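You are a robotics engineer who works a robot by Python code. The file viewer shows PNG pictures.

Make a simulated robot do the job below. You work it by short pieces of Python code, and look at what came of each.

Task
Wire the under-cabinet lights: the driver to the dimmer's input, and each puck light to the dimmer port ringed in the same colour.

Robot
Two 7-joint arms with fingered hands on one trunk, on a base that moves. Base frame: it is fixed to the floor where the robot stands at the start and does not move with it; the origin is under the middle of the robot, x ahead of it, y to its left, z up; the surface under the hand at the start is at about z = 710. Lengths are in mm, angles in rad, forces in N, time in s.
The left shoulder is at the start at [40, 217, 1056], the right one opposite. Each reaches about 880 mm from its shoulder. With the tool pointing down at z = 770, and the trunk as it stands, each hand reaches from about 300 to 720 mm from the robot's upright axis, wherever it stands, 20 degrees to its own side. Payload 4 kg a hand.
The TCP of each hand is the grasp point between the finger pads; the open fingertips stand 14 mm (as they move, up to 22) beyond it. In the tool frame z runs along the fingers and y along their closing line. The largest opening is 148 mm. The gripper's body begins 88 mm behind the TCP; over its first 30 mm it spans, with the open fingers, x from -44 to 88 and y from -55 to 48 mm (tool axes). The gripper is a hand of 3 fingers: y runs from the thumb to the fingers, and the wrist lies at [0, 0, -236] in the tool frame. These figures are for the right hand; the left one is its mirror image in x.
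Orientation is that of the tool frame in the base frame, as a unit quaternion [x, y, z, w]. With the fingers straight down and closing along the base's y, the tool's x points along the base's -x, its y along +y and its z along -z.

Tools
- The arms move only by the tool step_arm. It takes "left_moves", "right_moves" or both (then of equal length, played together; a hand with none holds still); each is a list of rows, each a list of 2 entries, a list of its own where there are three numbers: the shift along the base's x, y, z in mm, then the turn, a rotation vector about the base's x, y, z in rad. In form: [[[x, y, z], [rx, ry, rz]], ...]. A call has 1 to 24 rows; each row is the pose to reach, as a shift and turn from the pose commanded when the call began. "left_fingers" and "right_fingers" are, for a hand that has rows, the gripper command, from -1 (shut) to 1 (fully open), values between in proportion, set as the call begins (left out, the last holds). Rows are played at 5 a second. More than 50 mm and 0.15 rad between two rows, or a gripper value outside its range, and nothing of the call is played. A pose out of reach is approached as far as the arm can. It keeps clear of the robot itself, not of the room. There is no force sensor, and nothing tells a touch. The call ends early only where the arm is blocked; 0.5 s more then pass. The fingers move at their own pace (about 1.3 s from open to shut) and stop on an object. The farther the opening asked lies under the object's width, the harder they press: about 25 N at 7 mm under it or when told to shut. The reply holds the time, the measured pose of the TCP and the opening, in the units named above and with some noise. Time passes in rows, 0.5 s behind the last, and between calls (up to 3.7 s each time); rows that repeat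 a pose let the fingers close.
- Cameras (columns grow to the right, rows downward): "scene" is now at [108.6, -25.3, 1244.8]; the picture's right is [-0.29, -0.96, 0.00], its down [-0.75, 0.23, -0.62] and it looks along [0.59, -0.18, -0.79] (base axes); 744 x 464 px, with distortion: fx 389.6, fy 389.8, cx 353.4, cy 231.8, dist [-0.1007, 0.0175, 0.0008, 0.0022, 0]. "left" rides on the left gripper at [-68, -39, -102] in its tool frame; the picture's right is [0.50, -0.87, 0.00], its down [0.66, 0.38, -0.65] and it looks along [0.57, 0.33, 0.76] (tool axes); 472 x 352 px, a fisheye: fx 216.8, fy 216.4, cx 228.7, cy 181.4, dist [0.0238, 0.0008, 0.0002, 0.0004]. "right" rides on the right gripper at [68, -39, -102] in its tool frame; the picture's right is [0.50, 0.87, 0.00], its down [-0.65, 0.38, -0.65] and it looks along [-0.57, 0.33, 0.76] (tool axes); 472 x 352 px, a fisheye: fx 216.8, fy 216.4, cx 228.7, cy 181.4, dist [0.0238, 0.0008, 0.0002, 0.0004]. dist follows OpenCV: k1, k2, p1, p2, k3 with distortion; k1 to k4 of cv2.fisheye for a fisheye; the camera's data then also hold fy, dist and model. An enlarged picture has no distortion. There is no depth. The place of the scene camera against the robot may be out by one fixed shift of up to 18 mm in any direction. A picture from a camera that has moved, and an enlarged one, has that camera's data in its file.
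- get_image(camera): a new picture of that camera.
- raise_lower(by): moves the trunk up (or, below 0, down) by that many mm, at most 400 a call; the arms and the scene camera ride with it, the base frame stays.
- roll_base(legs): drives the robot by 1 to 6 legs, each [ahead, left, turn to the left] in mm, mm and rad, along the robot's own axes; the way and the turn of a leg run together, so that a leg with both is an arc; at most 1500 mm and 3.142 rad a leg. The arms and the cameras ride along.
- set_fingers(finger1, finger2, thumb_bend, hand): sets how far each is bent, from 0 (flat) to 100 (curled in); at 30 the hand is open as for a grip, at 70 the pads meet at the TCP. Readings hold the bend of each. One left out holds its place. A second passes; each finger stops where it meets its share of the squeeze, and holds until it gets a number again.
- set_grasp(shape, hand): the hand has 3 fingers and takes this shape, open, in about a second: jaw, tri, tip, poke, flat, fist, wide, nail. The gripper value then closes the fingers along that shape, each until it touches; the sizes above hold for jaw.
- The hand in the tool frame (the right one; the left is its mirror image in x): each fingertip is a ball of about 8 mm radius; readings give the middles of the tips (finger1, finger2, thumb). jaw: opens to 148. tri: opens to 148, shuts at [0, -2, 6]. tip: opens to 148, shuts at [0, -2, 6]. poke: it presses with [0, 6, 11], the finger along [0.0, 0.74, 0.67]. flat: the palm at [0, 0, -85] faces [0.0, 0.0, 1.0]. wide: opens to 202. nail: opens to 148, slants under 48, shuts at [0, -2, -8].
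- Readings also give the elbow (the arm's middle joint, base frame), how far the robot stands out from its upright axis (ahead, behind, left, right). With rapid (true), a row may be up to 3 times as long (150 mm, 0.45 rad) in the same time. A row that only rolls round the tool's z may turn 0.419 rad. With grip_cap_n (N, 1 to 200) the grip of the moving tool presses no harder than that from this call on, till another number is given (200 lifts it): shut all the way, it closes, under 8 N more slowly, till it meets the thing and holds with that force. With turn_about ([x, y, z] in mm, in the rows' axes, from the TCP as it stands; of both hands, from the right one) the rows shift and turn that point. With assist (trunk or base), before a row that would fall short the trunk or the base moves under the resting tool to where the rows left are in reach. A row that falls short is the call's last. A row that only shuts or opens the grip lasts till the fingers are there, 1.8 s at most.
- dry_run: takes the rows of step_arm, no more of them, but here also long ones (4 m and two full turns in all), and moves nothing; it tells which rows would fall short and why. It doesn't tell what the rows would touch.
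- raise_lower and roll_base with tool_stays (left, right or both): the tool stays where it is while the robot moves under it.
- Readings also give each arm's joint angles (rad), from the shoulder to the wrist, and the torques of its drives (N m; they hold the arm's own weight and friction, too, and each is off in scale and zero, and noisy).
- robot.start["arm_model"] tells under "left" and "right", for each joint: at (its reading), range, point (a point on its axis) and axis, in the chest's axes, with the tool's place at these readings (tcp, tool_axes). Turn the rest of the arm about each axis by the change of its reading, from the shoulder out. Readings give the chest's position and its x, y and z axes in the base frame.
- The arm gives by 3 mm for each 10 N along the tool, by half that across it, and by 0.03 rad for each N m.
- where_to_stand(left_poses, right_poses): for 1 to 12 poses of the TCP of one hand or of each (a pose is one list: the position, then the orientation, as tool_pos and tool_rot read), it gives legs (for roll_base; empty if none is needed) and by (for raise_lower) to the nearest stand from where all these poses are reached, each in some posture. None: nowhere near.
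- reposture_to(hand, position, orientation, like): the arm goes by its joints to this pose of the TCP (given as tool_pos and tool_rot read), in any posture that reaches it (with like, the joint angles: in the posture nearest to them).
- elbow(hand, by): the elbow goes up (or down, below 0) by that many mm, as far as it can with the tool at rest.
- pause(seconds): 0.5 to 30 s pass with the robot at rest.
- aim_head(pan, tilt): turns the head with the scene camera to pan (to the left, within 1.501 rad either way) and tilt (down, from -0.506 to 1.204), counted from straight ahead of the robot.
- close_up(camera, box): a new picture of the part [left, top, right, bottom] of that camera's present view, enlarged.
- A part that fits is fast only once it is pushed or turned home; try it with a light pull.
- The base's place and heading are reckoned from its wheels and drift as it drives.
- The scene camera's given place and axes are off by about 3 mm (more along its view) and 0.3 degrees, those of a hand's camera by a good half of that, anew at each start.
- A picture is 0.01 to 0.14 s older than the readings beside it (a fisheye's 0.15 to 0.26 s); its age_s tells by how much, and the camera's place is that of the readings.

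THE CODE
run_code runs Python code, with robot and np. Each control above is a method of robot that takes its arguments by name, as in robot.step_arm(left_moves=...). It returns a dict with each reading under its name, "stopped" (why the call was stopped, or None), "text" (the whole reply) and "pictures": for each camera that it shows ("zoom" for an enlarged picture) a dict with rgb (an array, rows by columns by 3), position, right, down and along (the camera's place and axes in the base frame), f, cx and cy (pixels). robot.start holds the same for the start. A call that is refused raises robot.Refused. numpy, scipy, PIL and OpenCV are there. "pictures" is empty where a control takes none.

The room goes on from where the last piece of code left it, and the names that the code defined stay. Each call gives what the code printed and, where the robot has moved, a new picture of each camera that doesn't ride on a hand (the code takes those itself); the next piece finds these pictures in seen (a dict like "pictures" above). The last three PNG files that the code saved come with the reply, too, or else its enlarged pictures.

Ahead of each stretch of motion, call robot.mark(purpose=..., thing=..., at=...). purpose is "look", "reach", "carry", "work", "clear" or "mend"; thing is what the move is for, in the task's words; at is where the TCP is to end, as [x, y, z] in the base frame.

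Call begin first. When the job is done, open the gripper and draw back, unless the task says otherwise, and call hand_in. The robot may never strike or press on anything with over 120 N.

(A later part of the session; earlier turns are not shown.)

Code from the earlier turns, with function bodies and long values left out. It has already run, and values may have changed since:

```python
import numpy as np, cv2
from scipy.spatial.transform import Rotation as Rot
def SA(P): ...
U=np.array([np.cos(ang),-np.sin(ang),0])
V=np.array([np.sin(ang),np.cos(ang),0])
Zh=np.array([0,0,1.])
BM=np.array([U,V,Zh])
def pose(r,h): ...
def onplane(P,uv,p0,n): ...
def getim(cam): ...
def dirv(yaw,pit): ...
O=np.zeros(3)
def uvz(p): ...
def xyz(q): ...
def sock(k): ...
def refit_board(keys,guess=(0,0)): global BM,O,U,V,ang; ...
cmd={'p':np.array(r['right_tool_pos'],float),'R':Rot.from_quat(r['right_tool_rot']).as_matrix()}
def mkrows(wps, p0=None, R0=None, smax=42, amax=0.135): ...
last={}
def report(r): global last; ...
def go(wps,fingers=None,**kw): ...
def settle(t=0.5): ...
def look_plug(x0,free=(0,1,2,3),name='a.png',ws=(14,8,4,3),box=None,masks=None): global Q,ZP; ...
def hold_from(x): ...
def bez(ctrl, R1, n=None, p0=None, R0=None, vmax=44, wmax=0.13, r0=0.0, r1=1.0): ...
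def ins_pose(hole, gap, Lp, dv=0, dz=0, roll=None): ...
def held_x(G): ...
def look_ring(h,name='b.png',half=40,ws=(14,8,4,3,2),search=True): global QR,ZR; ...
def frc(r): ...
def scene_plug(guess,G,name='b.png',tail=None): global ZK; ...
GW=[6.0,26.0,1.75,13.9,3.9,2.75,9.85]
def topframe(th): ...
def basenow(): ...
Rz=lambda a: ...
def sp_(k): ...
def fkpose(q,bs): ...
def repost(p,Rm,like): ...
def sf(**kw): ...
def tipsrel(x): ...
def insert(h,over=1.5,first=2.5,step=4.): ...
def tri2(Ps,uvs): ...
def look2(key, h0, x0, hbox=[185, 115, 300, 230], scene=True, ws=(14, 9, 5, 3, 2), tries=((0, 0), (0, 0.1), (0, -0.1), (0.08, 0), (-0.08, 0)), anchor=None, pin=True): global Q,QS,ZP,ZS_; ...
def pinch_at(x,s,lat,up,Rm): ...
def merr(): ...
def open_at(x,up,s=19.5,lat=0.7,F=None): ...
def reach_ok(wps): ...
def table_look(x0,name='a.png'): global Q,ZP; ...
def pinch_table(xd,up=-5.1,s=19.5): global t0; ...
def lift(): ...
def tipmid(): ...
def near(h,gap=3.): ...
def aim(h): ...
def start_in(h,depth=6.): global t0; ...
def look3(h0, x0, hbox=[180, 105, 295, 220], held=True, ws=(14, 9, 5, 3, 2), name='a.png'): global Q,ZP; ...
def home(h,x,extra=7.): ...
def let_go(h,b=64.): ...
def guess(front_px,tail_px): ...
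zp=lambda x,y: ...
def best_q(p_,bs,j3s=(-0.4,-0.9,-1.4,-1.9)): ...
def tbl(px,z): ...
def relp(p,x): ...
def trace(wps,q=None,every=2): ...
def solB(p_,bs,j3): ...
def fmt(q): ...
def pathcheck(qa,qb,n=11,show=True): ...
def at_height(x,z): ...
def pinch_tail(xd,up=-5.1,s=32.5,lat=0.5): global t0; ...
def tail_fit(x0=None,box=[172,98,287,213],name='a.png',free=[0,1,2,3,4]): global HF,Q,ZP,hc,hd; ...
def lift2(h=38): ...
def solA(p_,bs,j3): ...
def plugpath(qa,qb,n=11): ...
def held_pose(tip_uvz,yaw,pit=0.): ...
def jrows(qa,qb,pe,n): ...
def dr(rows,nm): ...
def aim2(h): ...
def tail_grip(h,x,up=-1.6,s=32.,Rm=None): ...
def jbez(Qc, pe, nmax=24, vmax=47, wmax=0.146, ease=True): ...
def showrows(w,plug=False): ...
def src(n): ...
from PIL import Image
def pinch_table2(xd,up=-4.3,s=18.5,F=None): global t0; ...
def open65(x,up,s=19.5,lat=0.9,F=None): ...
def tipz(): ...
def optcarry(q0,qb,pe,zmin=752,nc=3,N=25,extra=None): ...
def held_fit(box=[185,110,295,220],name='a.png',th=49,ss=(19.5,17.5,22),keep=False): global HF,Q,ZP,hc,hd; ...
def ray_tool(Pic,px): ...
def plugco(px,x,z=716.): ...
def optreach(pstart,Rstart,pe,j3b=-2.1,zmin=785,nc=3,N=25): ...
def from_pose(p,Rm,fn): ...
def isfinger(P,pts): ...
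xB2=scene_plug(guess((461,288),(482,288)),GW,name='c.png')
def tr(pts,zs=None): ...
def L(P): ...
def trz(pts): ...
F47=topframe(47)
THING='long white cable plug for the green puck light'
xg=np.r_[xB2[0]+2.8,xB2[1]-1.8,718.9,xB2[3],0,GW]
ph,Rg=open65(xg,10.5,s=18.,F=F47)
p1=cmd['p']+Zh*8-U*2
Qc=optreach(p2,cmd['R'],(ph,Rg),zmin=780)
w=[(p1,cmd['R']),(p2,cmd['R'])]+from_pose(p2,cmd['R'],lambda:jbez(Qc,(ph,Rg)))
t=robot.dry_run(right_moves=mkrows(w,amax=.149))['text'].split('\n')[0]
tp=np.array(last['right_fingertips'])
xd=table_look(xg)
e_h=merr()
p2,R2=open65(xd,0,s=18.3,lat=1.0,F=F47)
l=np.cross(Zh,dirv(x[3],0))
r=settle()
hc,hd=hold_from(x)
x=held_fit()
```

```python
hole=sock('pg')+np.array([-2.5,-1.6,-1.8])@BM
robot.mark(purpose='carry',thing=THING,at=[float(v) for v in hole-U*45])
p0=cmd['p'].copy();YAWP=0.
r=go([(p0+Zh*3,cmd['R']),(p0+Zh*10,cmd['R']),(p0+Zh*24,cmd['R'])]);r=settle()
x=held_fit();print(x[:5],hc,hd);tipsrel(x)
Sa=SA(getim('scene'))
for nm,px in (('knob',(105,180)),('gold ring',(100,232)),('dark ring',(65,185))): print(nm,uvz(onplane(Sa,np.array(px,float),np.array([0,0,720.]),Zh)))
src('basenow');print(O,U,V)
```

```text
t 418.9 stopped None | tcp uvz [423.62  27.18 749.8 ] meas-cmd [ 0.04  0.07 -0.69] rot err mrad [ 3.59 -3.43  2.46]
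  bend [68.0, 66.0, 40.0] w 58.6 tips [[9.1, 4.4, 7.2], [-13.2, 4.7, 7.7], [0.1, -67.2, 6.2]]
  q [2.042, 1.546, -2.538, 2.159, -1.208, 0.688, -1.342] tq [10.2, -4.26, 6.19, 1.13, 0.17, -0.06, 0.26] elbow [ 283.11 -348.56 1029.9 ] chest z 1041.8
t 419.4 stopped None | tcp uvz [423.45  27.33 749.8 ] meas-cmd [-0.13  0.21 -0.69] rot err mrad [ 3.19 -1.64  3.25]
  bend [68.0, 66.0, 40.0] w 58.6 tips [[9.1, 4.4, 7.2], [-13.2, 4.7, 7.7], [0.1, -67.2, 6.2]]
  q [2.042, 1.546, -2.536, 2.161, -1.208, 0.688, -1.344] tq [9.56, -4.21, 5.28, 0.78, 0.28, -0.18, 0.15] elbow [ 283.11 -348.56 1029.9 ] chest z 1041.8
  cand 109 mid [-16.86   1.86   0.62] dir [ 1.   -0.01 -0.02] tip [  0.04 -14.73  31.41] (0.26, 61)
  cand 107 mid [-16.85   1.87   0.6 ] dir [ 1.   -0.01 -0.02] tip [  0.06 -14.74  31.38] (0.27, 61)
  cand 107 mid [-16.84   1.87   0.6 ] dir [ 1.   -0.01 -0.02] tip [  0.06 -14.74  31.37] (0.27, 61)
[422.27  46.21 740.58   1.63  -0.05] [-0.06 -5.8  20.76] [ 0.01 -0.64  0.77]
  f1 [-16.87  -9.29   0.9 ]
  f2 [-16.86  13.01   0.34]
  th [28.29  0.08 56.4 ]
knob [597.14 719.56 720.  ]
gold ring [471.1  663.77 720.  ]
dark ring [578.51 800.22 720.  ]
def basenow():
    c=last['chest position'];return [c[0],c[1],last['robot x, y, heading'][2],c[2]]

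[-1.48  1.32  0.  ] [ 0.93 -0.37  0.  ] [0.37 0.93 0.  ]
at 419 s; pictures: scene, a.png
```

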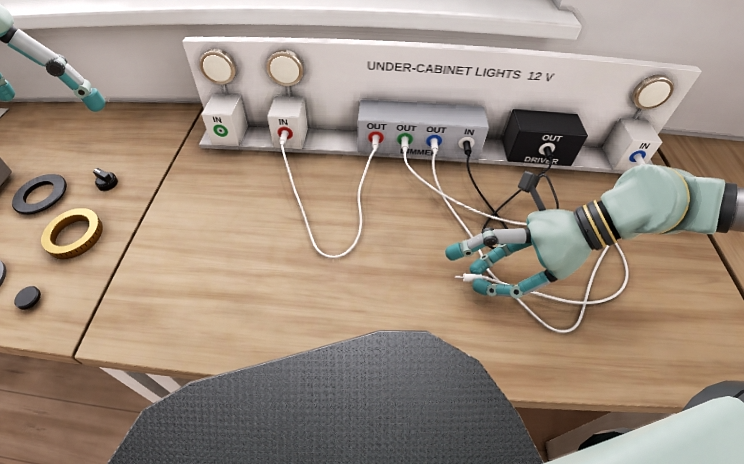

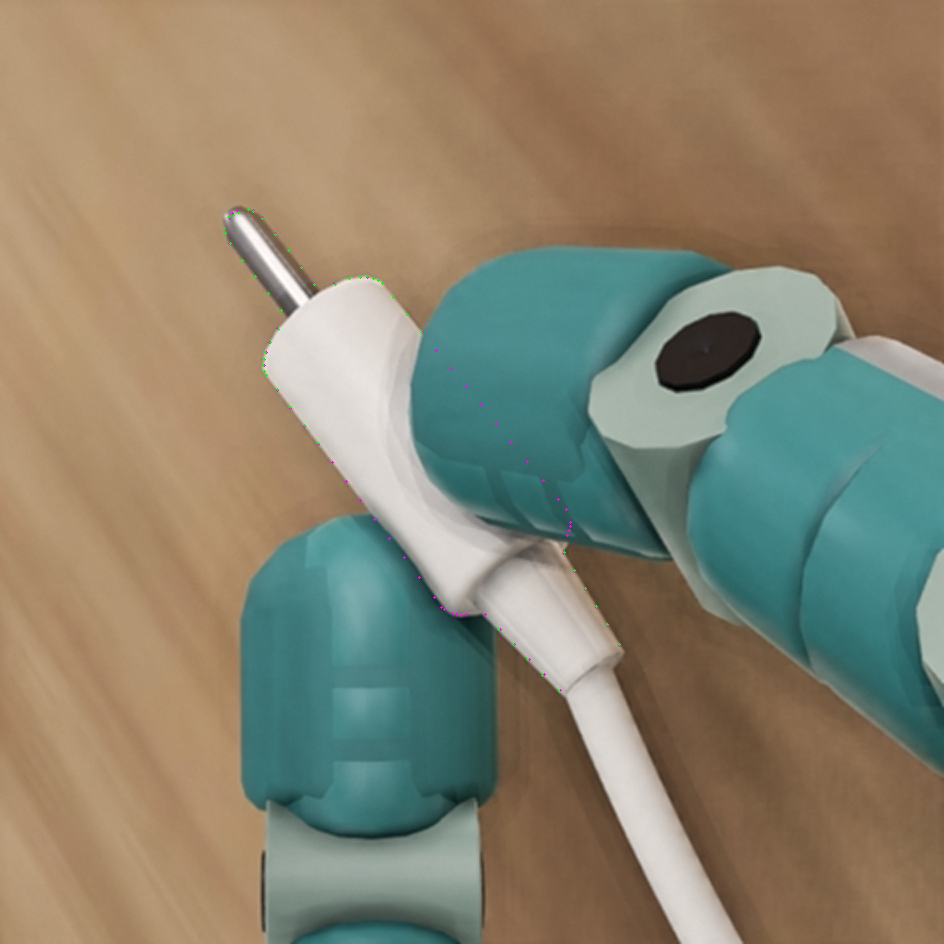

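```python
print([uvz(onplane(Sa,np.array(px,float),np.array([0,0,714.]),Zh)).round() for px in ((10,352),(80,360),(160,369),(560,404),(690,410))])
e0=merr();Re=pose(last,'right')[1]@cmd['R'].T;b0=np.array(last['robot x, y, heading'])
robot.mark(purpose='carry',thing=THING,at=[float(v) for v in cmd['p']+V*90])
r=robot.roll_base(legs=[[31.5,84.,0.]]);print(r['stopped'],r['robot x, y, heading'])
b1=np.array(r['robot x, y, heading']);Rz=Rot.from_rotvec([0,0,b1[2]-b0[2]]).as_matrix()
cmd['p']=Rz@(cmd['p']-np.r_[b0[:2],0])+np.r_[b1[:2],0];cmd['R']=Rz@cmd['R'];report(r)
refit_board(['pg'] if False else ['pg','pr','red','green','blue'])
x=held_fit();print(x[:5],hc,hd)
```

```text
[array([248., 706., 714.]), array([251., 589., 714.]), array([253., 465., 714.]), array([252., -70., 714.]), array([ 250., -250.,  714.])]
None [91.8, 237.5, -0.006]
t 421.3 stopped None | tcp uvz [421.94 115.59 749.3 ] meas-cmd [-3.92  1.27 -1.19] rot err mrad [ 3.06 -1.1  -0.97]
  bend [68.0, 66.0, 40.0] w 58.6 tips [[9.1, 4.4, 7.2], [-14.3, 6.2, 8.5], [0.1, -67.2, 6.2]]
  q [2.042, 1.55, -2.536, 2.164, -1.215, 0.684, -1.33] tq [9.18, -5.0, 5.29, 1.53, 0.4, -0.28, 0.08] elbow [ 277.12 -259.08 1030.9 ] chest z 1042.1
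pg [703.5  497.95 765.73] 14.61 0.09
pr [703.5  367.74 765.66] 14.65 0.09
red [703.5  192.5  765.44] 14.6 0.06
green [703.5  137.42 765.35] 14.6 0.05
blue [703.5   82.39 765.37] 14.65 0.11
shift [-0.47  0.06] 0.05696898371827214 [ 1.46  0.33  0.47  0.34 -0.46  0.1  -0.56 -0.02 -0.88  0.11]
  cand 122 mid [-17.16   2.28   0.03] dir [ 1.   -0.   -0.02] tip [ -0.2  -14.67  31.63] (0.21, 62)
  cand 119 mid [-17.16   2.28   0.03] dir [ 1.   -0.   -0.02] tip [ -0.19 -14.67  31.62] (0.22, 62)
  cand 119 mid [-17.16   2.28   0.03] dir [ 1.   -0.   -0.02] tip [ -0.19 -14.67  31.63] (0.22, 62)
[424.71 134.06 740.36   1.63  -0.05] [-0.25 -5.72 21.  ] [ 0.   -0.64  0.77]
at 421 s; pictures: scene, a.png
```

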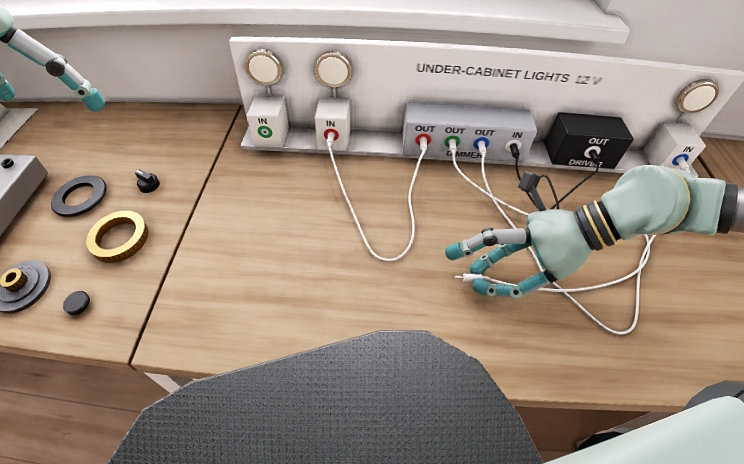

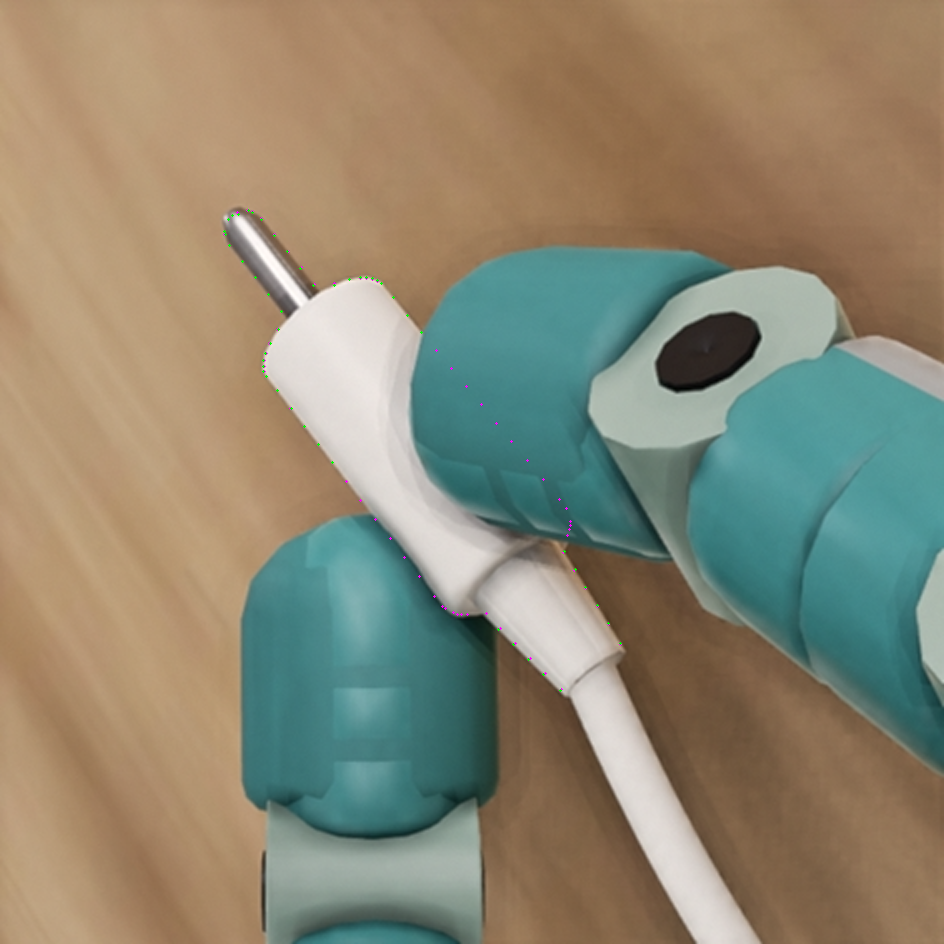

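```python
cmd['p']=pose(last,'right')[0]-e0
hole=sock('pg')+np.array([-2.5,-1.6,-1.8])@BM
bs=basenow();q0=np.array(last['right_joint angles'])
pi_=ins_pose(hole,18,GW[3]);print('socket',solA(pi_,bs,-1.8))
for tipv,yaw in (((555,585,765),1.0),((560,575,765),0.9),((570,570,765),0.7),((540,590,765),1.2)):
    pe=held_pose(tipv,yaw,0.);print(tipv,yaw,solA(pe,bs,-1.8),solA(pe,bs,-2.1),'tail',uvz(pe[0]+pe[1]@(hc-hd*36)).round())
pe1=held_pose((560,578,765),0.9,0.)
Qc=optcarry(q0,solA(pe1,bs,-2.0),pe1,zmin=757);print(Qc)
w=jbez(Qc,pe1,vmax=30);print(len(w));showrows(w,True)
print([ (int(np.degrees(np.arctan2((Rm@hd)@V,(Rm@hd)@U))),int(np.degrees(np.arcsin((Rm@hd)[2])))) for p,Rm,_ in w])
if len(w)<=24: dr(mkrows(w,amax=.149),'w')
```

```text
socket [ 1.45 -0.   -1.8   1.17  1.17 -1.68 -0.87]
(555, 585, 765) 1.0 [ 1.46  0.26 -1.8   1.65  0.87 -0.96 -1.67] [ 1.66  0.18 -2.1   1.65  0.76 -0.78 -1.39] tail [528. 543. 765.]
(560, 575, 765) 0.9 [ 1.46  0.25 -1.8   1.68  0.85 -1.09 -1.52] [ 1.66  0.17 -2.1   1.68  0.78 -0.91 -1.26] tail [529. 536. 765.]
(570, 570, 765) 0.7 [ 1.45  0.18 -1.8   1.66  0.9  -1.32 -1.26] [ 1.66  0.09 -2.1   1.66  0.9  -1.13 -1.05] tail [532. 538. 765.]
(540, 590, 765) 1.2 [ 1.46  0.3  -1.8   1.62  0.96 -0.73 -2.02] [ 1.65  0.23 -2.1   1.62  0.77 -0.53 -1.69] tail [522. 543. 765.]
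[[ 2.04  1.55 -2.54  2.16 -1.22  0.68 -1.33]
 [ 1.33  1.37 -1.78  2.15 -0.88  0.41 -1.25]
 [ 2.12  0.69 -3.04  2.04 -0.67 -0.42 -0.8 ]
 [ 1.55  0.61 -2.07  2.32  0.29 -0.74 -1.18]
 [ 1.59  0.2  -2.    1.67  0.82 -0.97 -1.36]]
12
   [[438, 129, 748], [414, 128, 746], [426, 176, 802]] [427. 160. 746.]
   [[451, 162, 757], [427, 162, 755], [442, 206, 813]] [441. 193. 756.]
   [[462, 207, 758], [439, 208, 757], [456, 248, 817]] [453. 238. 759.]
   [[471, 254, 756], [447, 255, 755], [469, 293, 816]] [464. 285. 758.]
   [[480, 298, 754], [457, 301, 754], [481, 337, 815]] [475. 330. 757.]
   [[491, 342, 754], [468, 347, 754], [495, 380, 815]] [489. 374. 757.]
   [[500, 384, 755], [478, 391, 755], [506, 423, 816]] [501. 416. 758.]
   [[506, 429, 757], [485, 438, 756], [516, 468, 817]] [510. 461. 759.]
   [[512, 470, 758], [491, 481, 757], [525, 510, 817]] [518. 502. 759.]
   [[523, 512, 760], [503, 524, 759], [541, 552, 817]] [532. 543. 760.]
   [[540, 539, 764], [521, 553, 762], [560, 580, 819]] [551. 570. 763.]
   [[548, 548, 766], [530, 562, 764], [569, 589, 822]] [560. 578. 765.]
[(92, -1), (90, 1), (88, 4), (85, 5), (81, 6), (76, 6), (72, 6), (67, 5), (62, 3), (57, 1), (53, 0), (51, 0)]
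w 12 every row is in reach
at 421 s; pictures: scene
```

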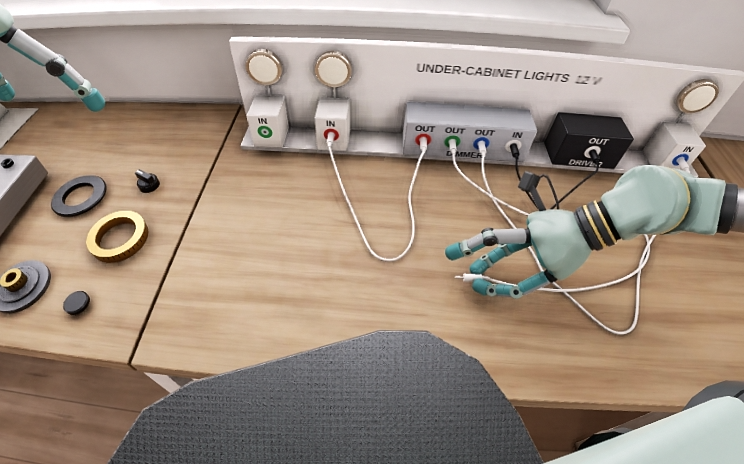

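```python
w2=[(p,Rm,25) for p,Rm,_ in w]
t=robot.dry_run(right_moves=mkrows(w2,amax=.149))['text'].split('\n')[0];print(len(mkrows(w2,amax=.149)),t);assert 'every row' in t
robot.mark(purpose='carry',thing=THING,at=[float(v) for v in pi_[0]])
hprev=np.r_[hc,hd]
r=go(w2,amax=.149);r=settle()
x=held_fit();print(x[:5],hc,hd)
S=getim('scene');Image.fromarray(S['rgb']).resize((1488,928),Image.LANCZOS).save('s.png')
```

```text
22 every row is in reach
t 427.1 stopped None | tcp uvz [539.69 551.31 775.5 ] meas-cmd [ 0.35 -0.13  1.36] rot err mrad [-0.51  0.59 -0.08]
  bend [68.0, 65.0, 40.0] w 58.3 tips [[9.1, 4.4, 7.2], [-12.7, 6.8, 7.7], [0.1, -67.2, 6.2]]
  q [1.763, 0.119, -2.224, 1.705, 0.74, -0.86, -1.107] tq [28.21, 0.44, 5.97, -1.45, -0.38, -0.23, 0.14] elbow [ 457.31  182.13 1095.9 ] chest z 1041.3
t 427.9 stopped None | tcp uvz [539.69 551.31 775.4 ] meas-cmd [ 0.35 -0.13  1.26] rot err mrad [-0.51  0.59 -0.08]
  bend [68.0, 65.0, 40.0] w 58.3 tips [[9.1, 4.4, 7.2], [-12.7, 6.8, 7.7], [0.1, -67.2, 6.2]]
  q [1.763, 0.119, -2.224, 1.705, 0.74, -0.86, -1.107] tq [28.71, 1.04, 5.62, -1.39, -0.38, -0.33, 0.23] elbow [ 457.31  182.13 1095.9 ] chest z 1041.3
  cand 126 mid [-17.84   1.24   2.06] dir [ 1.    0.08 -0.02] tip [ -2.98 -13.26  33.06] (0.17, 59)
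  cand 111 mid [-17.84   1.23   2.08] dir [ 1.    0.08 -0.02] tip [ -2.99 -13.26  33.07] (0.23, 59)
  cand 111 mid [-17.84   1.24   2.08] dir [ 1.    0.08 -0.02] tip [ -2.99 -13.26  33.07] (0.23, 59)
[550.19 568.32 763.     0.98  -0.  ] [-1.92 -4.33 22.46] [-0.08 -0.64  0.76]
at 428 s; pictures: scene, a.png, s.png
```

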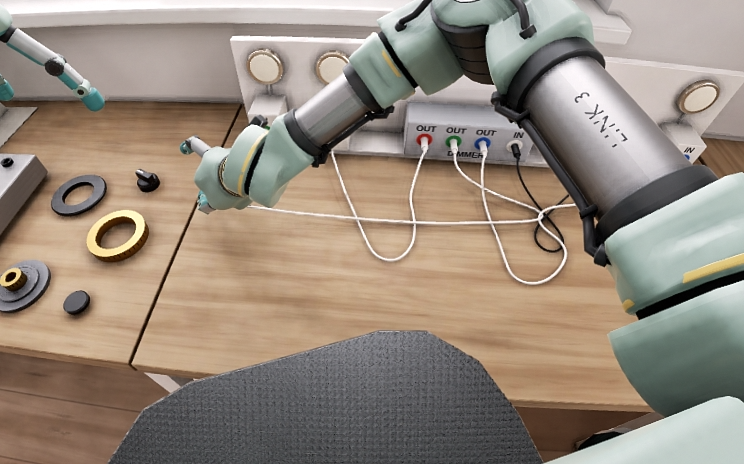

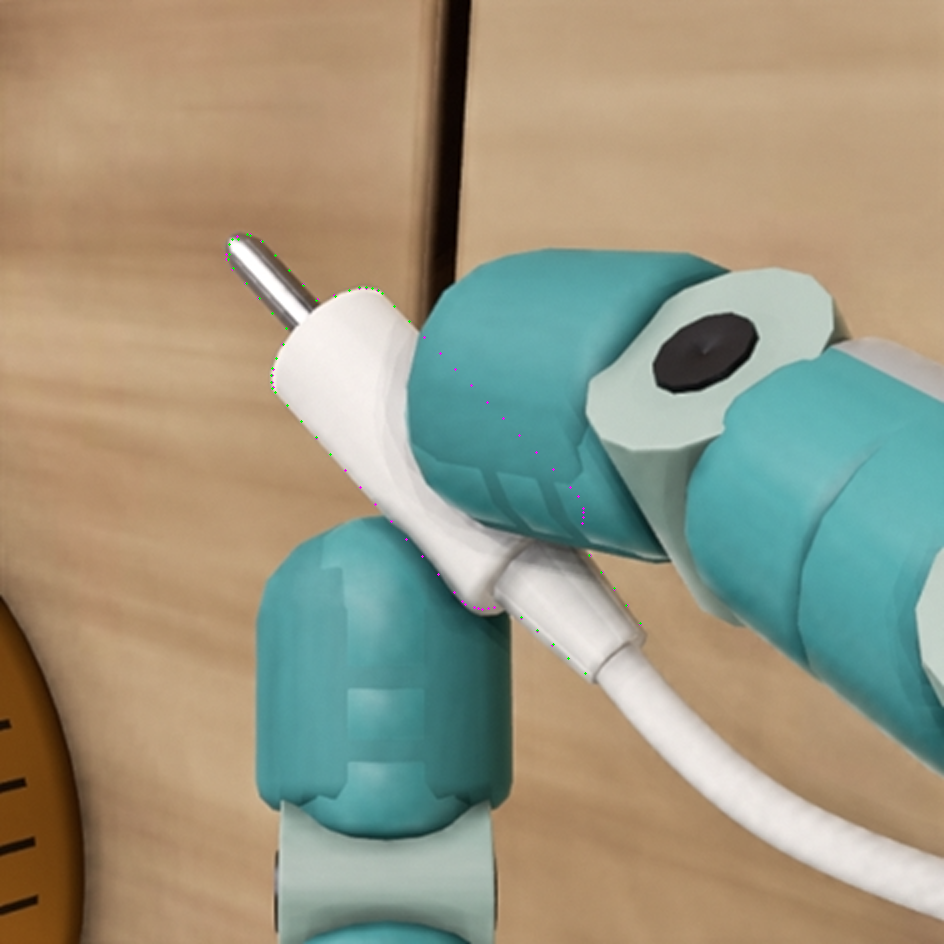

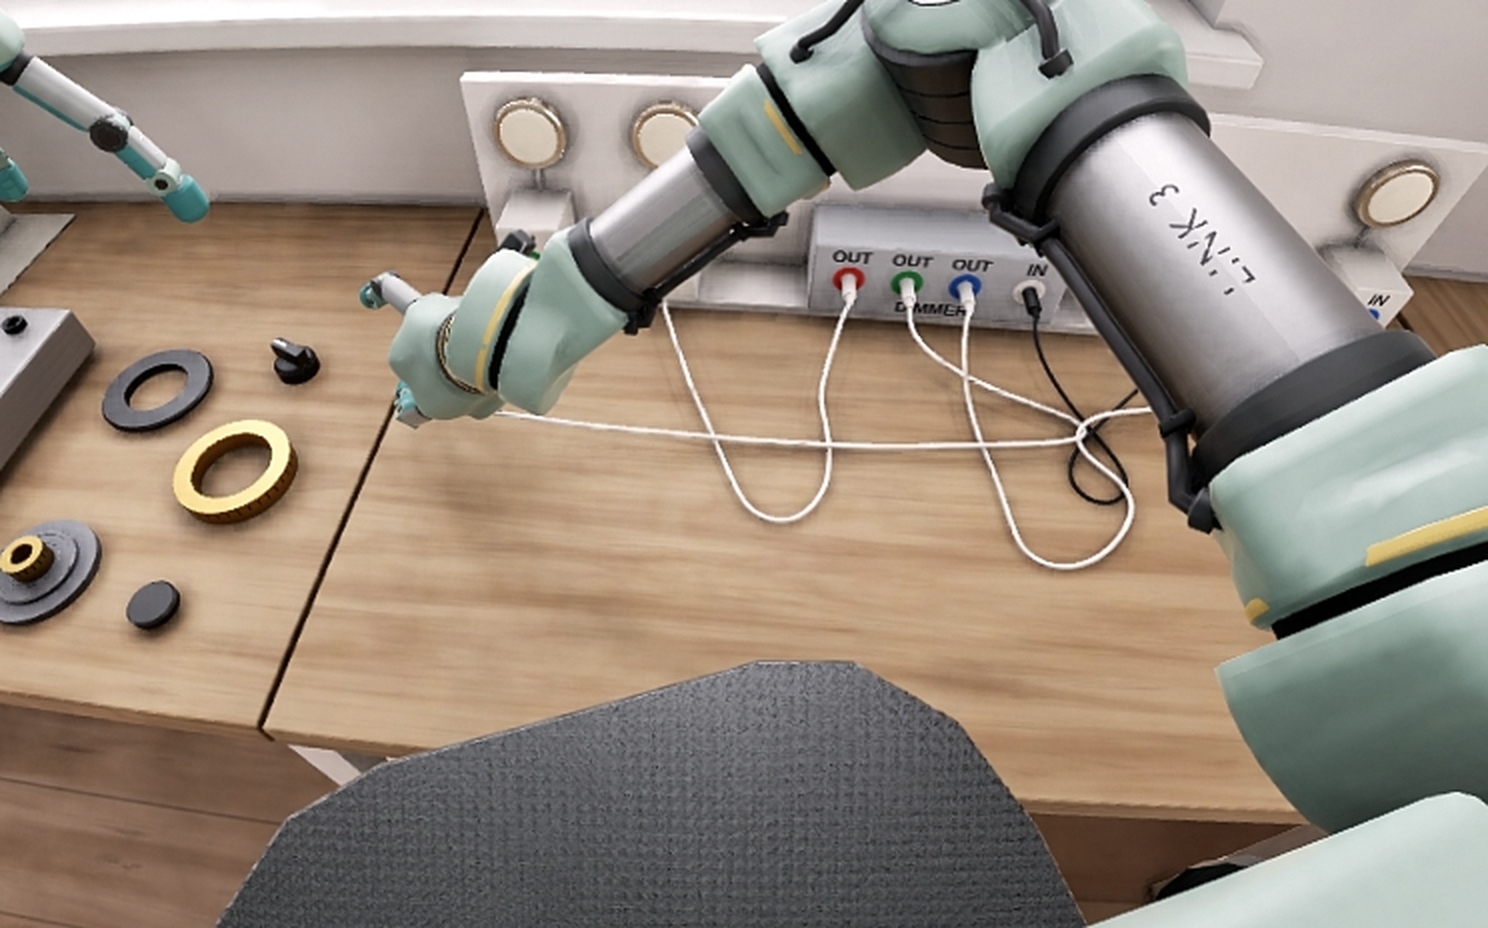

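```python
YAWP=-0.08
pi_=ins_pose(hole,18,GW[3])
w=bez([pi_[0]-U*45+V*8,pi_[0]],pi_[1],vmax=30,wmax=0.13,r1=0.92);print(len(w));showrows(w,True);reach_ok(w)
robot.mark(purpose='carry',thing=THING,at=[float(v) for v in pi_[0]])
r=go(w);r=settle()
x=held_fit();print(x[:5],hc,hd)
h=look_ring(hole)
```

```text
11
   [[552, 545, 766], [534, 558, 764], [574, 585, 822]] [562. 577. 763.]
   [[560, 538, 766], [544, 553, 764], [586, 576, 822]] [574. 569. 763.]
   [[570, 530, 766], [556, 546, 764], [601, 565, 822]] [588. 558. 763.]
   [[581, 522, 767], [569, 540, 764], [615, 553, 822]] [602. 548. 763.]
   [[592, 514, 767], [582, 533, 764], [630, 541, 822]] [616. 538. 763.]
   [[603, 507, 767], [596, 527, 765], [644, 529, 822]] [629. 528. 764.]
   [[615, 500, 767], [609, 522, 765], [657, 518, 822]] [643. 518. 764.]
   [[626, 495, 767], [623, 516, 765], [671, 507, 822]] [656. 509. 764.]
   [[638, 490, 767], [638, 512, 765], [684, 497, 822]] [670. 501. 764.]
   [[647, 488, 767], [648, 510, 765], [693, 493, 822]] [679. 497. 764.]
   [[651, 487, 767], [652, 509, 765], [697, 493, 822]] [683. 497. 764.]
t 430.5 stopped None | tcp uvz [650.66 496.62 776.3 ] meas-cmd [1.62 0.31 1.36] rot err mrad [-1.24 -1.56 -5.01]
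  bend [69.0, 65.0, 40.0] w 58.0 tips [[8.0, 3.8, 7.5], [-12.7, 6.8, 7.7], [0.1, -67.2, 6.2]]
  q [1.649, -0.113, -2.157, 1.143, 1.436, -1.522, -0.716] tq [30.0, 0.67, 4.32, -2.6, -0.5, -0.72, 0.19] elbow [ 421.6   259.82 1059.6 ] chest z 1042.5
t 431.2 stopped None | tcp uvz [650.64 496.94 776.3 ] meas-cmd [1.61 0.63 1.36] rot err mrad [-2.03 -4.27 -2.24]
  bend [70.0, 65.0, 40.0] w 57.5 tips [[7.2, 4.7, 6.2], [-12.7, 6.8, 7.7], [0.1, -67.2, 6.2]]
  q [1.649, -0.113, -2.159, 1.143, 1.435, -1.522, -0.714] tq [30.7, 0.82, 4.79, -2.1, -0.46, -0.6, 0.14] elbow [ 427.5  262.3 1055. ] chest z 1042.5
  cand 105 mid [-17.56   2.41   2.68] dir [0.99 0.1  0.04] tip [ -3.47 -13.93  31.75] (0.25, 58)
  cand 105 mid [-17.56   2.41   2.68] dir [0.99 0.1  0.04] tip [ -3.47 -13.93  31.75] (0.25, 58)
  cand 102 mid [-17.54   2.43   2.65] dir [0.99 0.1  0.04] tip [ -3.46 -13.93  31.72] (0.27, 58)
[668.59 496.92 764.38   0.02   0.06] [-2.1  -4.44 21.68] [-0.1  -0.68  0.72]
ring [700.05 495.9  763.46] change [-0.95 -0.8  -0.34] (0.11, 71)
at 432 s; pictures: scene, a.png, b.png
```

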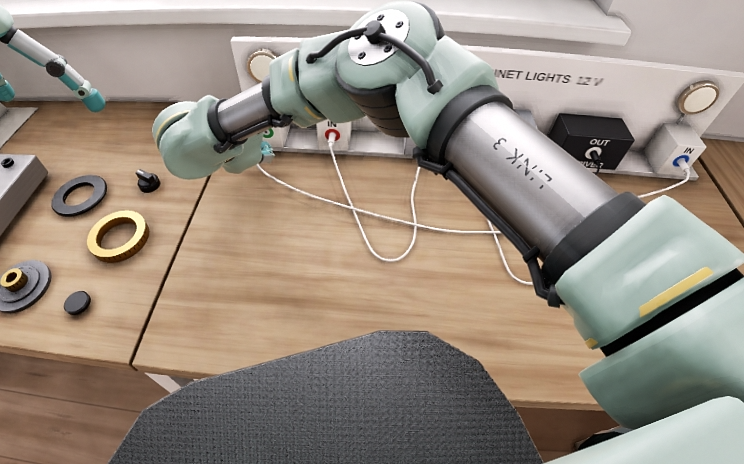

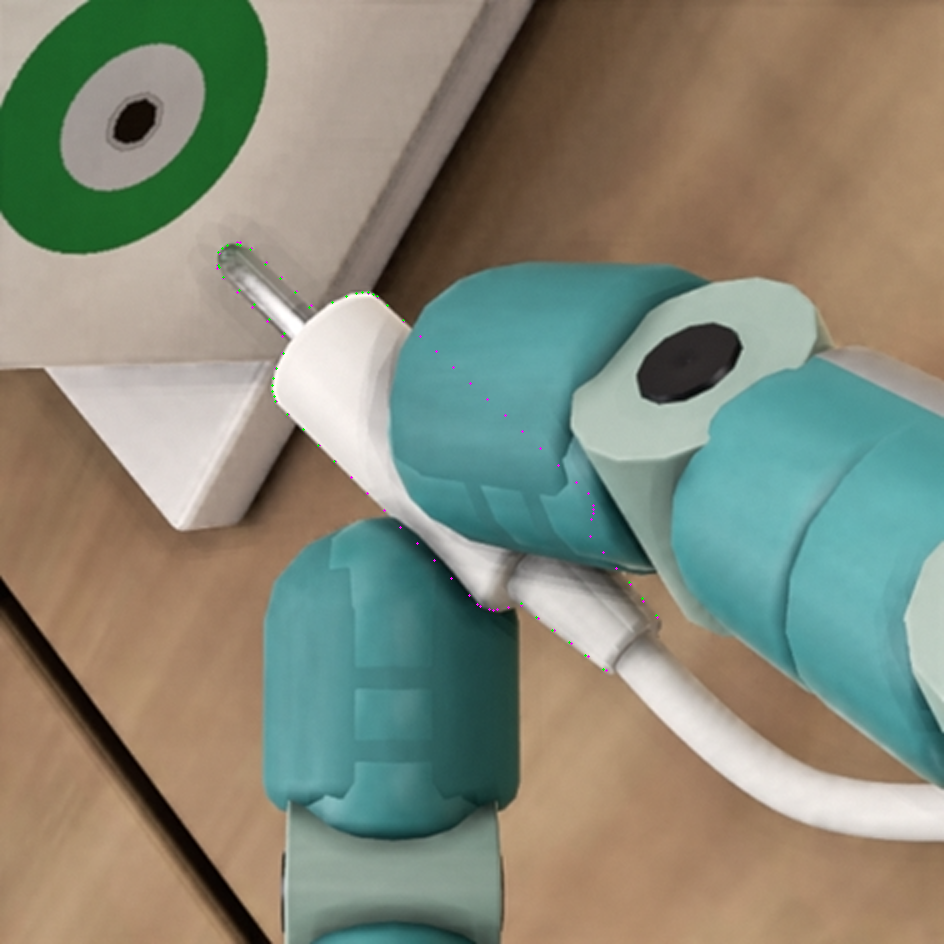

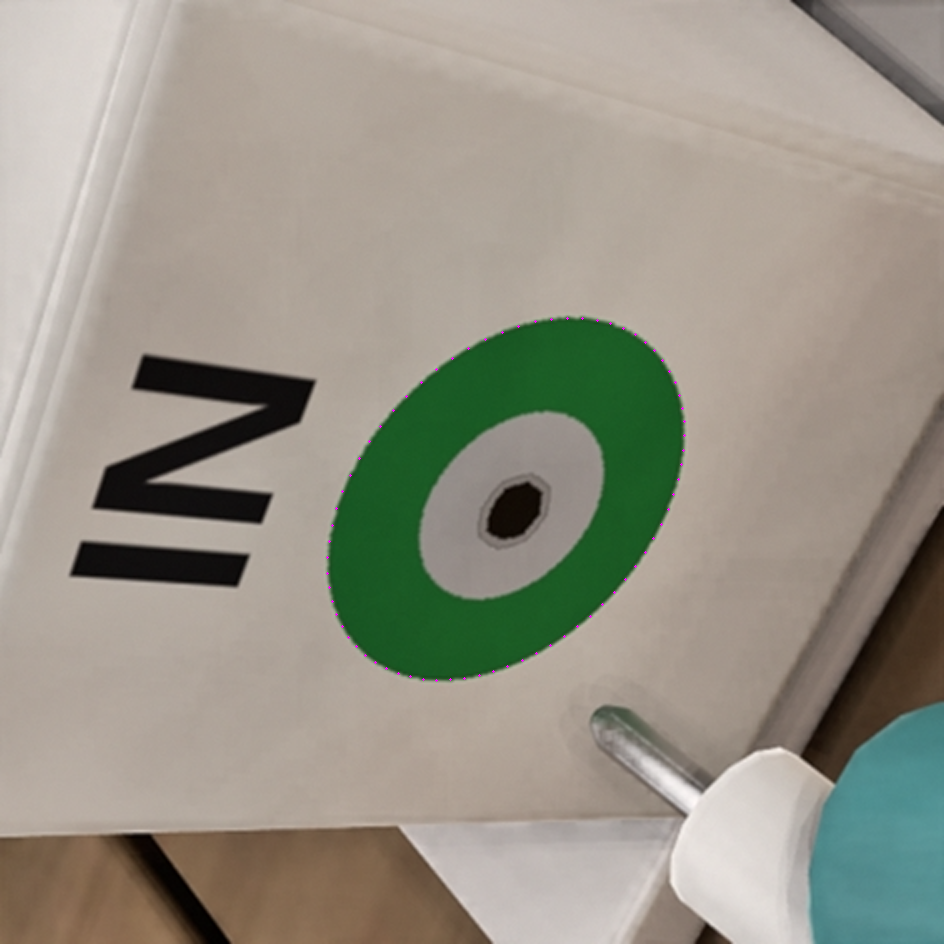

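```python
YAWP=-0.1
x=held_fit()
p1,R1=ins_pose(h,3.,GW[3])
r=go([(cmd['p']+(p1-cmd['p'])*.65,R1),(p1,R1)]);r=settle()
h,x=aim(h)
e=(xyz(x[:3])+dirv(*x[3:5])*GW[3]-h)@BM.T
if np.hypot(e[1],e[2])<1.6 and abs(x[3])<.08 and abs(x[4])<.1:
    import shutil;shutil.copy('a.png','b.png')
    start_in(h,depth=7.)
    h,x=look3(h,held_x(GW))
```

```text
cand 95 mid [-18.52   1.36   3.52] dir [0.98 0.19 0.06] tip [ -7.49 -14.21  32.34] (0.29, 56)
  cand 93 mid [-18.53   1.36   3.53] dir [0.98 0.19 0.06] tip [ -7.5  -14.21  32.35] (0.3, 56)
  cand 66 mid [-18.21   1.26   0.61] dir [ 0.98  0.16 -0.09] tip [ -6.75 -12.41  33.17] (0.38, 45)
t 433.2 stopped None | tcp uvz [663.05 495.02 776.5 ] meas-cmd [-0.16  0.34  0.52] rot err mrad [-2.38 -0.29  0.18]
  bend [70.0, 65.0, 40.0] w 56.1 tips [[5.5, 2.9, 6.8], [-13.0, 8.6, 8.9], [0.1, -67.2, 6.2]]
  q [1.614, -0.15, -2.103, 0.939, 1.555, -1.534, -0.831] tq [30.83, 0.49, 4.3, -3.07, -0.54, -0.31, 0.17] elbow [ 417.46  273.35 1043.9 ] chest z 1042.5
t 433.9 stopped None | tcp uvz [663.53 494.89 776.6 ] meas-cmd [0.33 0.21 0.62] rot err mrad [-1.89  0.3  -0.7 ]
  bend [70.0, 65.0, 40.0] w 56.1 tips [[5.5, 2.9, 6.8], [-13.0, 8.6, 8.9], [0.1, -67.2, 6.2]]
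  q [1.614, -0.15, -2.103, 0.939, 1.553, -1.534, -0.831] tq [31.11, 0.69, 4.14, -2.48, -0.44, -0.46, 0.2] elbow [ 417.46  273.35 1043.9 ] chest z 1042.5
  cand 108 mid [-17.86   1.24   5.36] dir [0.96 0.21 0.19] tip [ -9.45 -15.55  31.36] (0.18, 52)
  cand 82 mid [-16.59   0.95   0.73] dir [0.99 0.12 0.01] tip [ -6.37 -13.9   31.05] (0.25, 45)
  cand 76 mid [-16.35   1.01  -0.65] dir [ 0.99  0.13 -0.1 ] tip [ -6.66 -12.17  32.08] (0.28, 44)
ring [-0.03  0.96  0.71] 0.1 68
TIP-HOLE [-2.36  0.92  0.94] yaw,pitch [1.67 7.33]
at 434 s; pictures: scene, a.png
```

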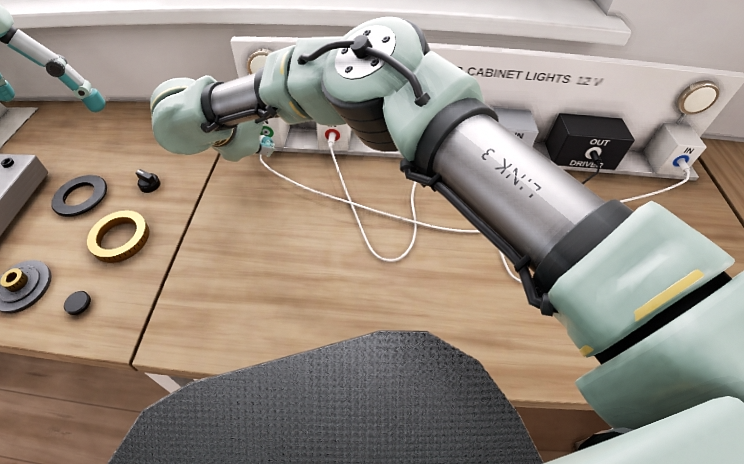

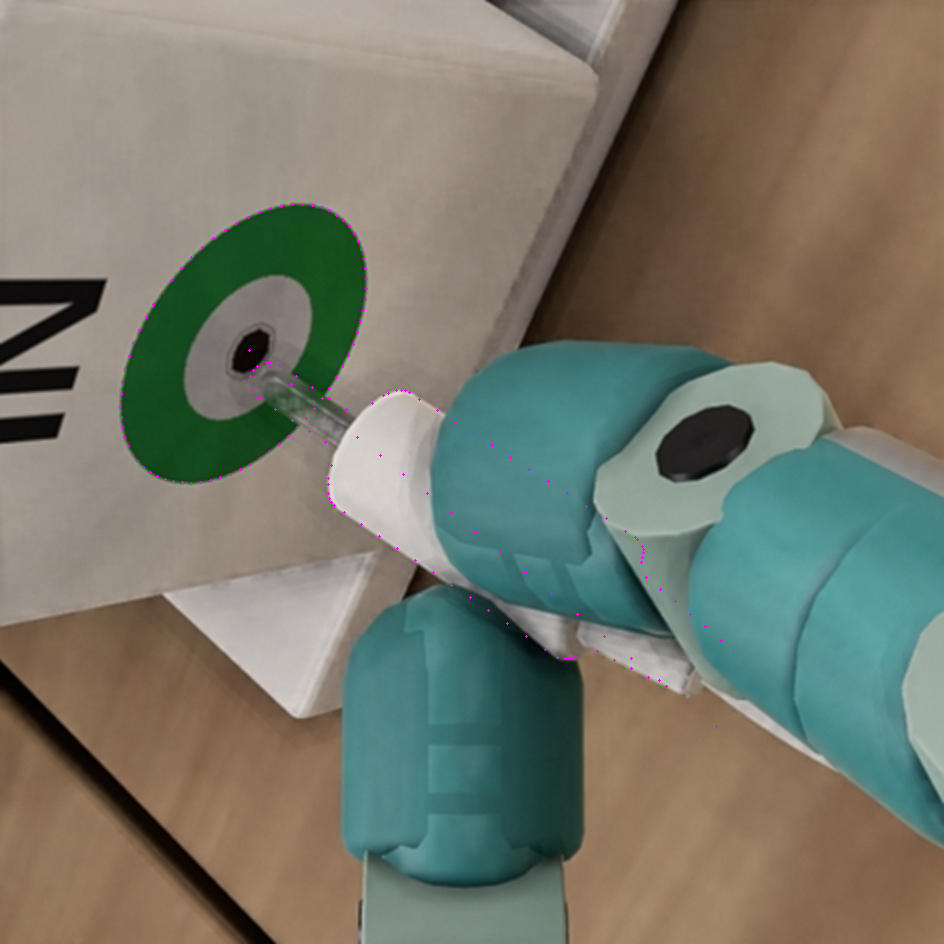

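```python
YAWP=-0.2
h,x=aim(h)
e=(xyz(x[:3])+dirv(*x[3:5])*GW[3]-h)@BM.T
shutil=__import__('shutil');shutil.copy('a.png','b.png')
if np.hypot(e[1],e[2])<3.5 and e[0]<-0.8 and abs(x[3])<.15 and abs(x[4])<.25 and last['right_fingertips'][0][0]-last['right_fingertips'][1][0]>16:
    t0=np.array(last['right_joint torques'])
    pa,Ra=ins_pose(h,2.0,GW[3]);pb_,Rb=ins_pose(h,-6.5,GW[3])
    robot.mark(purpose='work',thing=THING,at=[float(v) for v in pb_])
    r=go([(pa,Ra,12),(pb_,Rb,2.9)],amax=0.1);r=settle();print('F',frc(r))
    h,x=look3(h,held_x(GW),hbox=[175,100,290,215])
```

```text
cand 112 mid [-17.72   1.27   5.36] dir [0.96 0.22 0.2 ] tip [ -9.51 -15.69  31.03] (0.18, 54)
  cand 67 mid [-16.69   1.    -0.28] dir [ 0.98  0.14 -0.1 ] tip [ -7.19 -12.07  32.5 ] (0.37, 45)
  cand 64 mid [-16.77   1.06  -0.21] dir [ 0.98  0.16 -0.1 ] tip [ -7.46 -11.99  32.62] (0.4, 45)
ring [-0.02  0.   -0.  ] 0.11 68
TIP-HOLE [-2.47  1.    1.27] yaw,pitch [1.88 7.95]
t 436.3 stopped None | tcp uvz [674.69 494.2  778.8 ] meas-cmd [ 0.82 -0.15 -0.49] rot err mrad [-2.59 -1.43 -1.19]
  bend [72.0, 67.0, 40.0] w 55.2 tips [[0.8, 2.6, 4.7], [-10.4, 7.8, 7.1], [0.1, -67.2, 6.2]]
  q [1.587, -0.164, -2.004, 0.744, 1.669, -1.522, -1.045] tq [32.3, 0.91, 3.45, -2.18, -0.32, -0.42, 0.2] elbow [ 410.93  278.06 1037.9 ] chest z 1042.5
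t 436.8 stopped None | tcp uvz [674.67 493.98 779.1 ] meas-cmd [ 0.8  -0.37 -0.19] rot err mrad [-1.39 -4.93 -4.27]
  bend [72.0, 67.0, 40.0] w 55.2 tips [[0.8, 2.6, 4.7], [-10.4, 7.8, 7.1], [0.1, -67.2, 6.2]]
  q [1.588, -0.162, -2.004, 0.744, 1.669, -1.522, -1.044] tq [32.13, 0.65, 3.69, -2.32, -0.38, -0.28, 0.19] elbow [ 414.9   281.06 1036.1 ] chest z 1042.5
F [ 0.34  0.71 -0.52]
ring [ 0.94 -0.54  1.07] 0.1 61
  cand 86 FRONT-HOLE [-5.88  0.43 -1.53] yaw,pitch [-4.37 12.37] mid [-18.67   0.82  12.02] (0.14, 38)
  cand 79 FRONT-HOLE [-3.55  0.31 -2.17] yaw,pitch [-3.43 25.56] mid [-17.25   1.14  17.54] (0.03, 26)
  cand 78 FRONT-HOLE [-6.13  0.54 -1.54] yaw,pitch [-4.17 12.4 ] mid [-18.4    0.8   11.98] (0.15, 35)
at 437 s; pictures: scene, b.png, a.png
```

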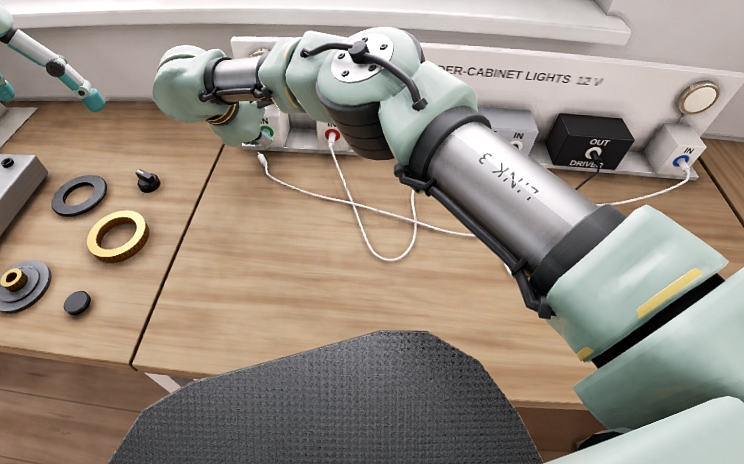

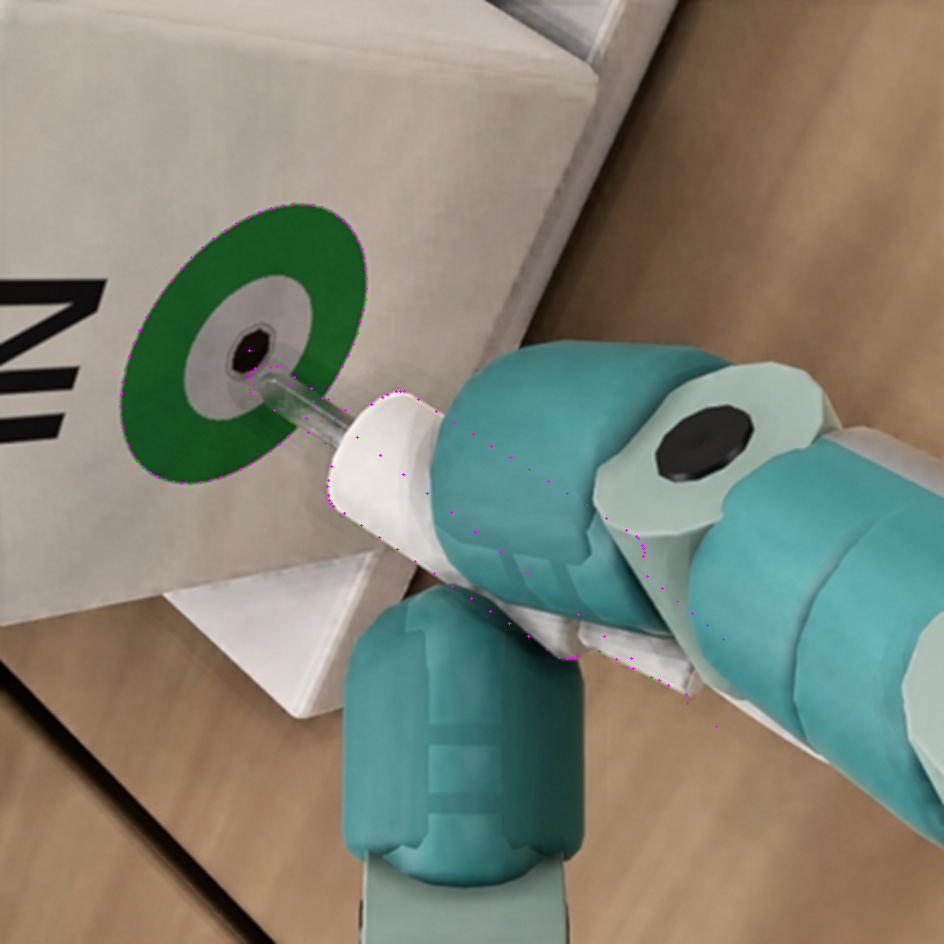

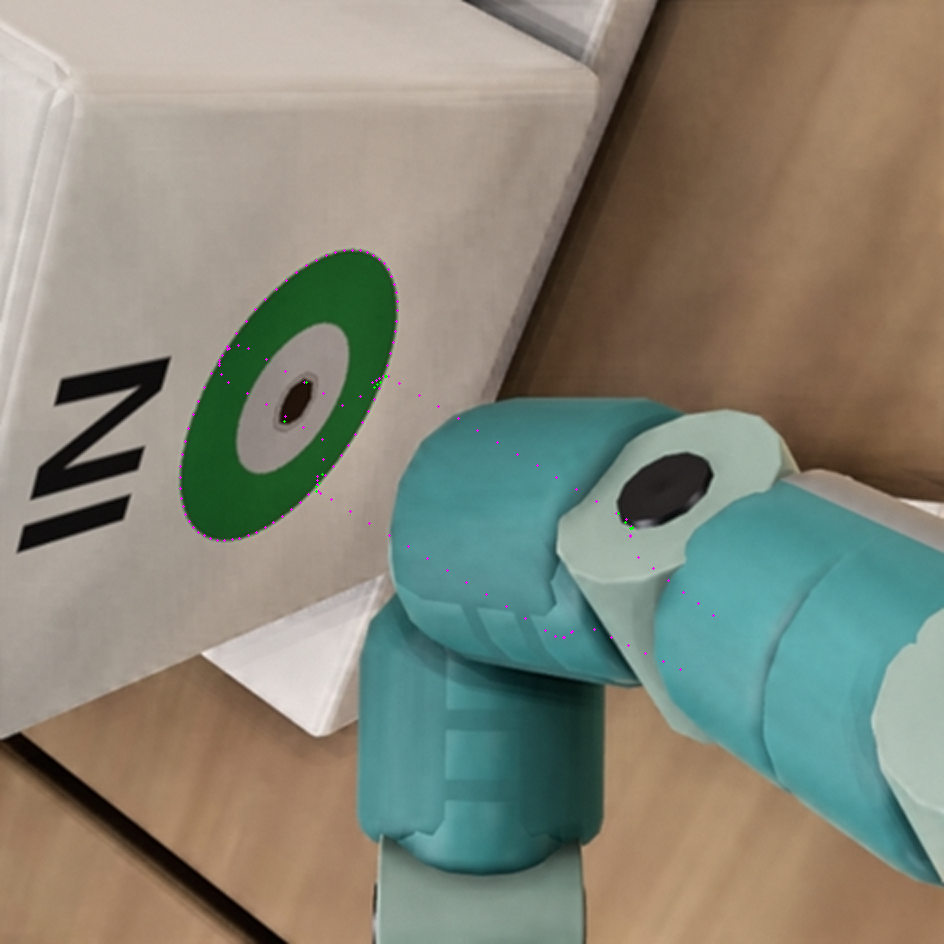

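```python
Sa=SA(getim('scene'))
Z=robot.close_up(camera='scene',box=[215,115,335,205])['pictures']['zoom'];Image.fromarray(Z['rgb']).save('c.png')
P=getim('right');Image.fromarray(P['rgb']).resize((1416,1056),Image.LANCZOS).save('a.png')
xB2=scene_plug(guess((259,154),(267,170)),GW,name='b.png')
```

```text
scene plug [683.77 513.29 720.2    0.56] (0.22, 70)
at 437 s; pictures: c.png, a.png, b.png
```

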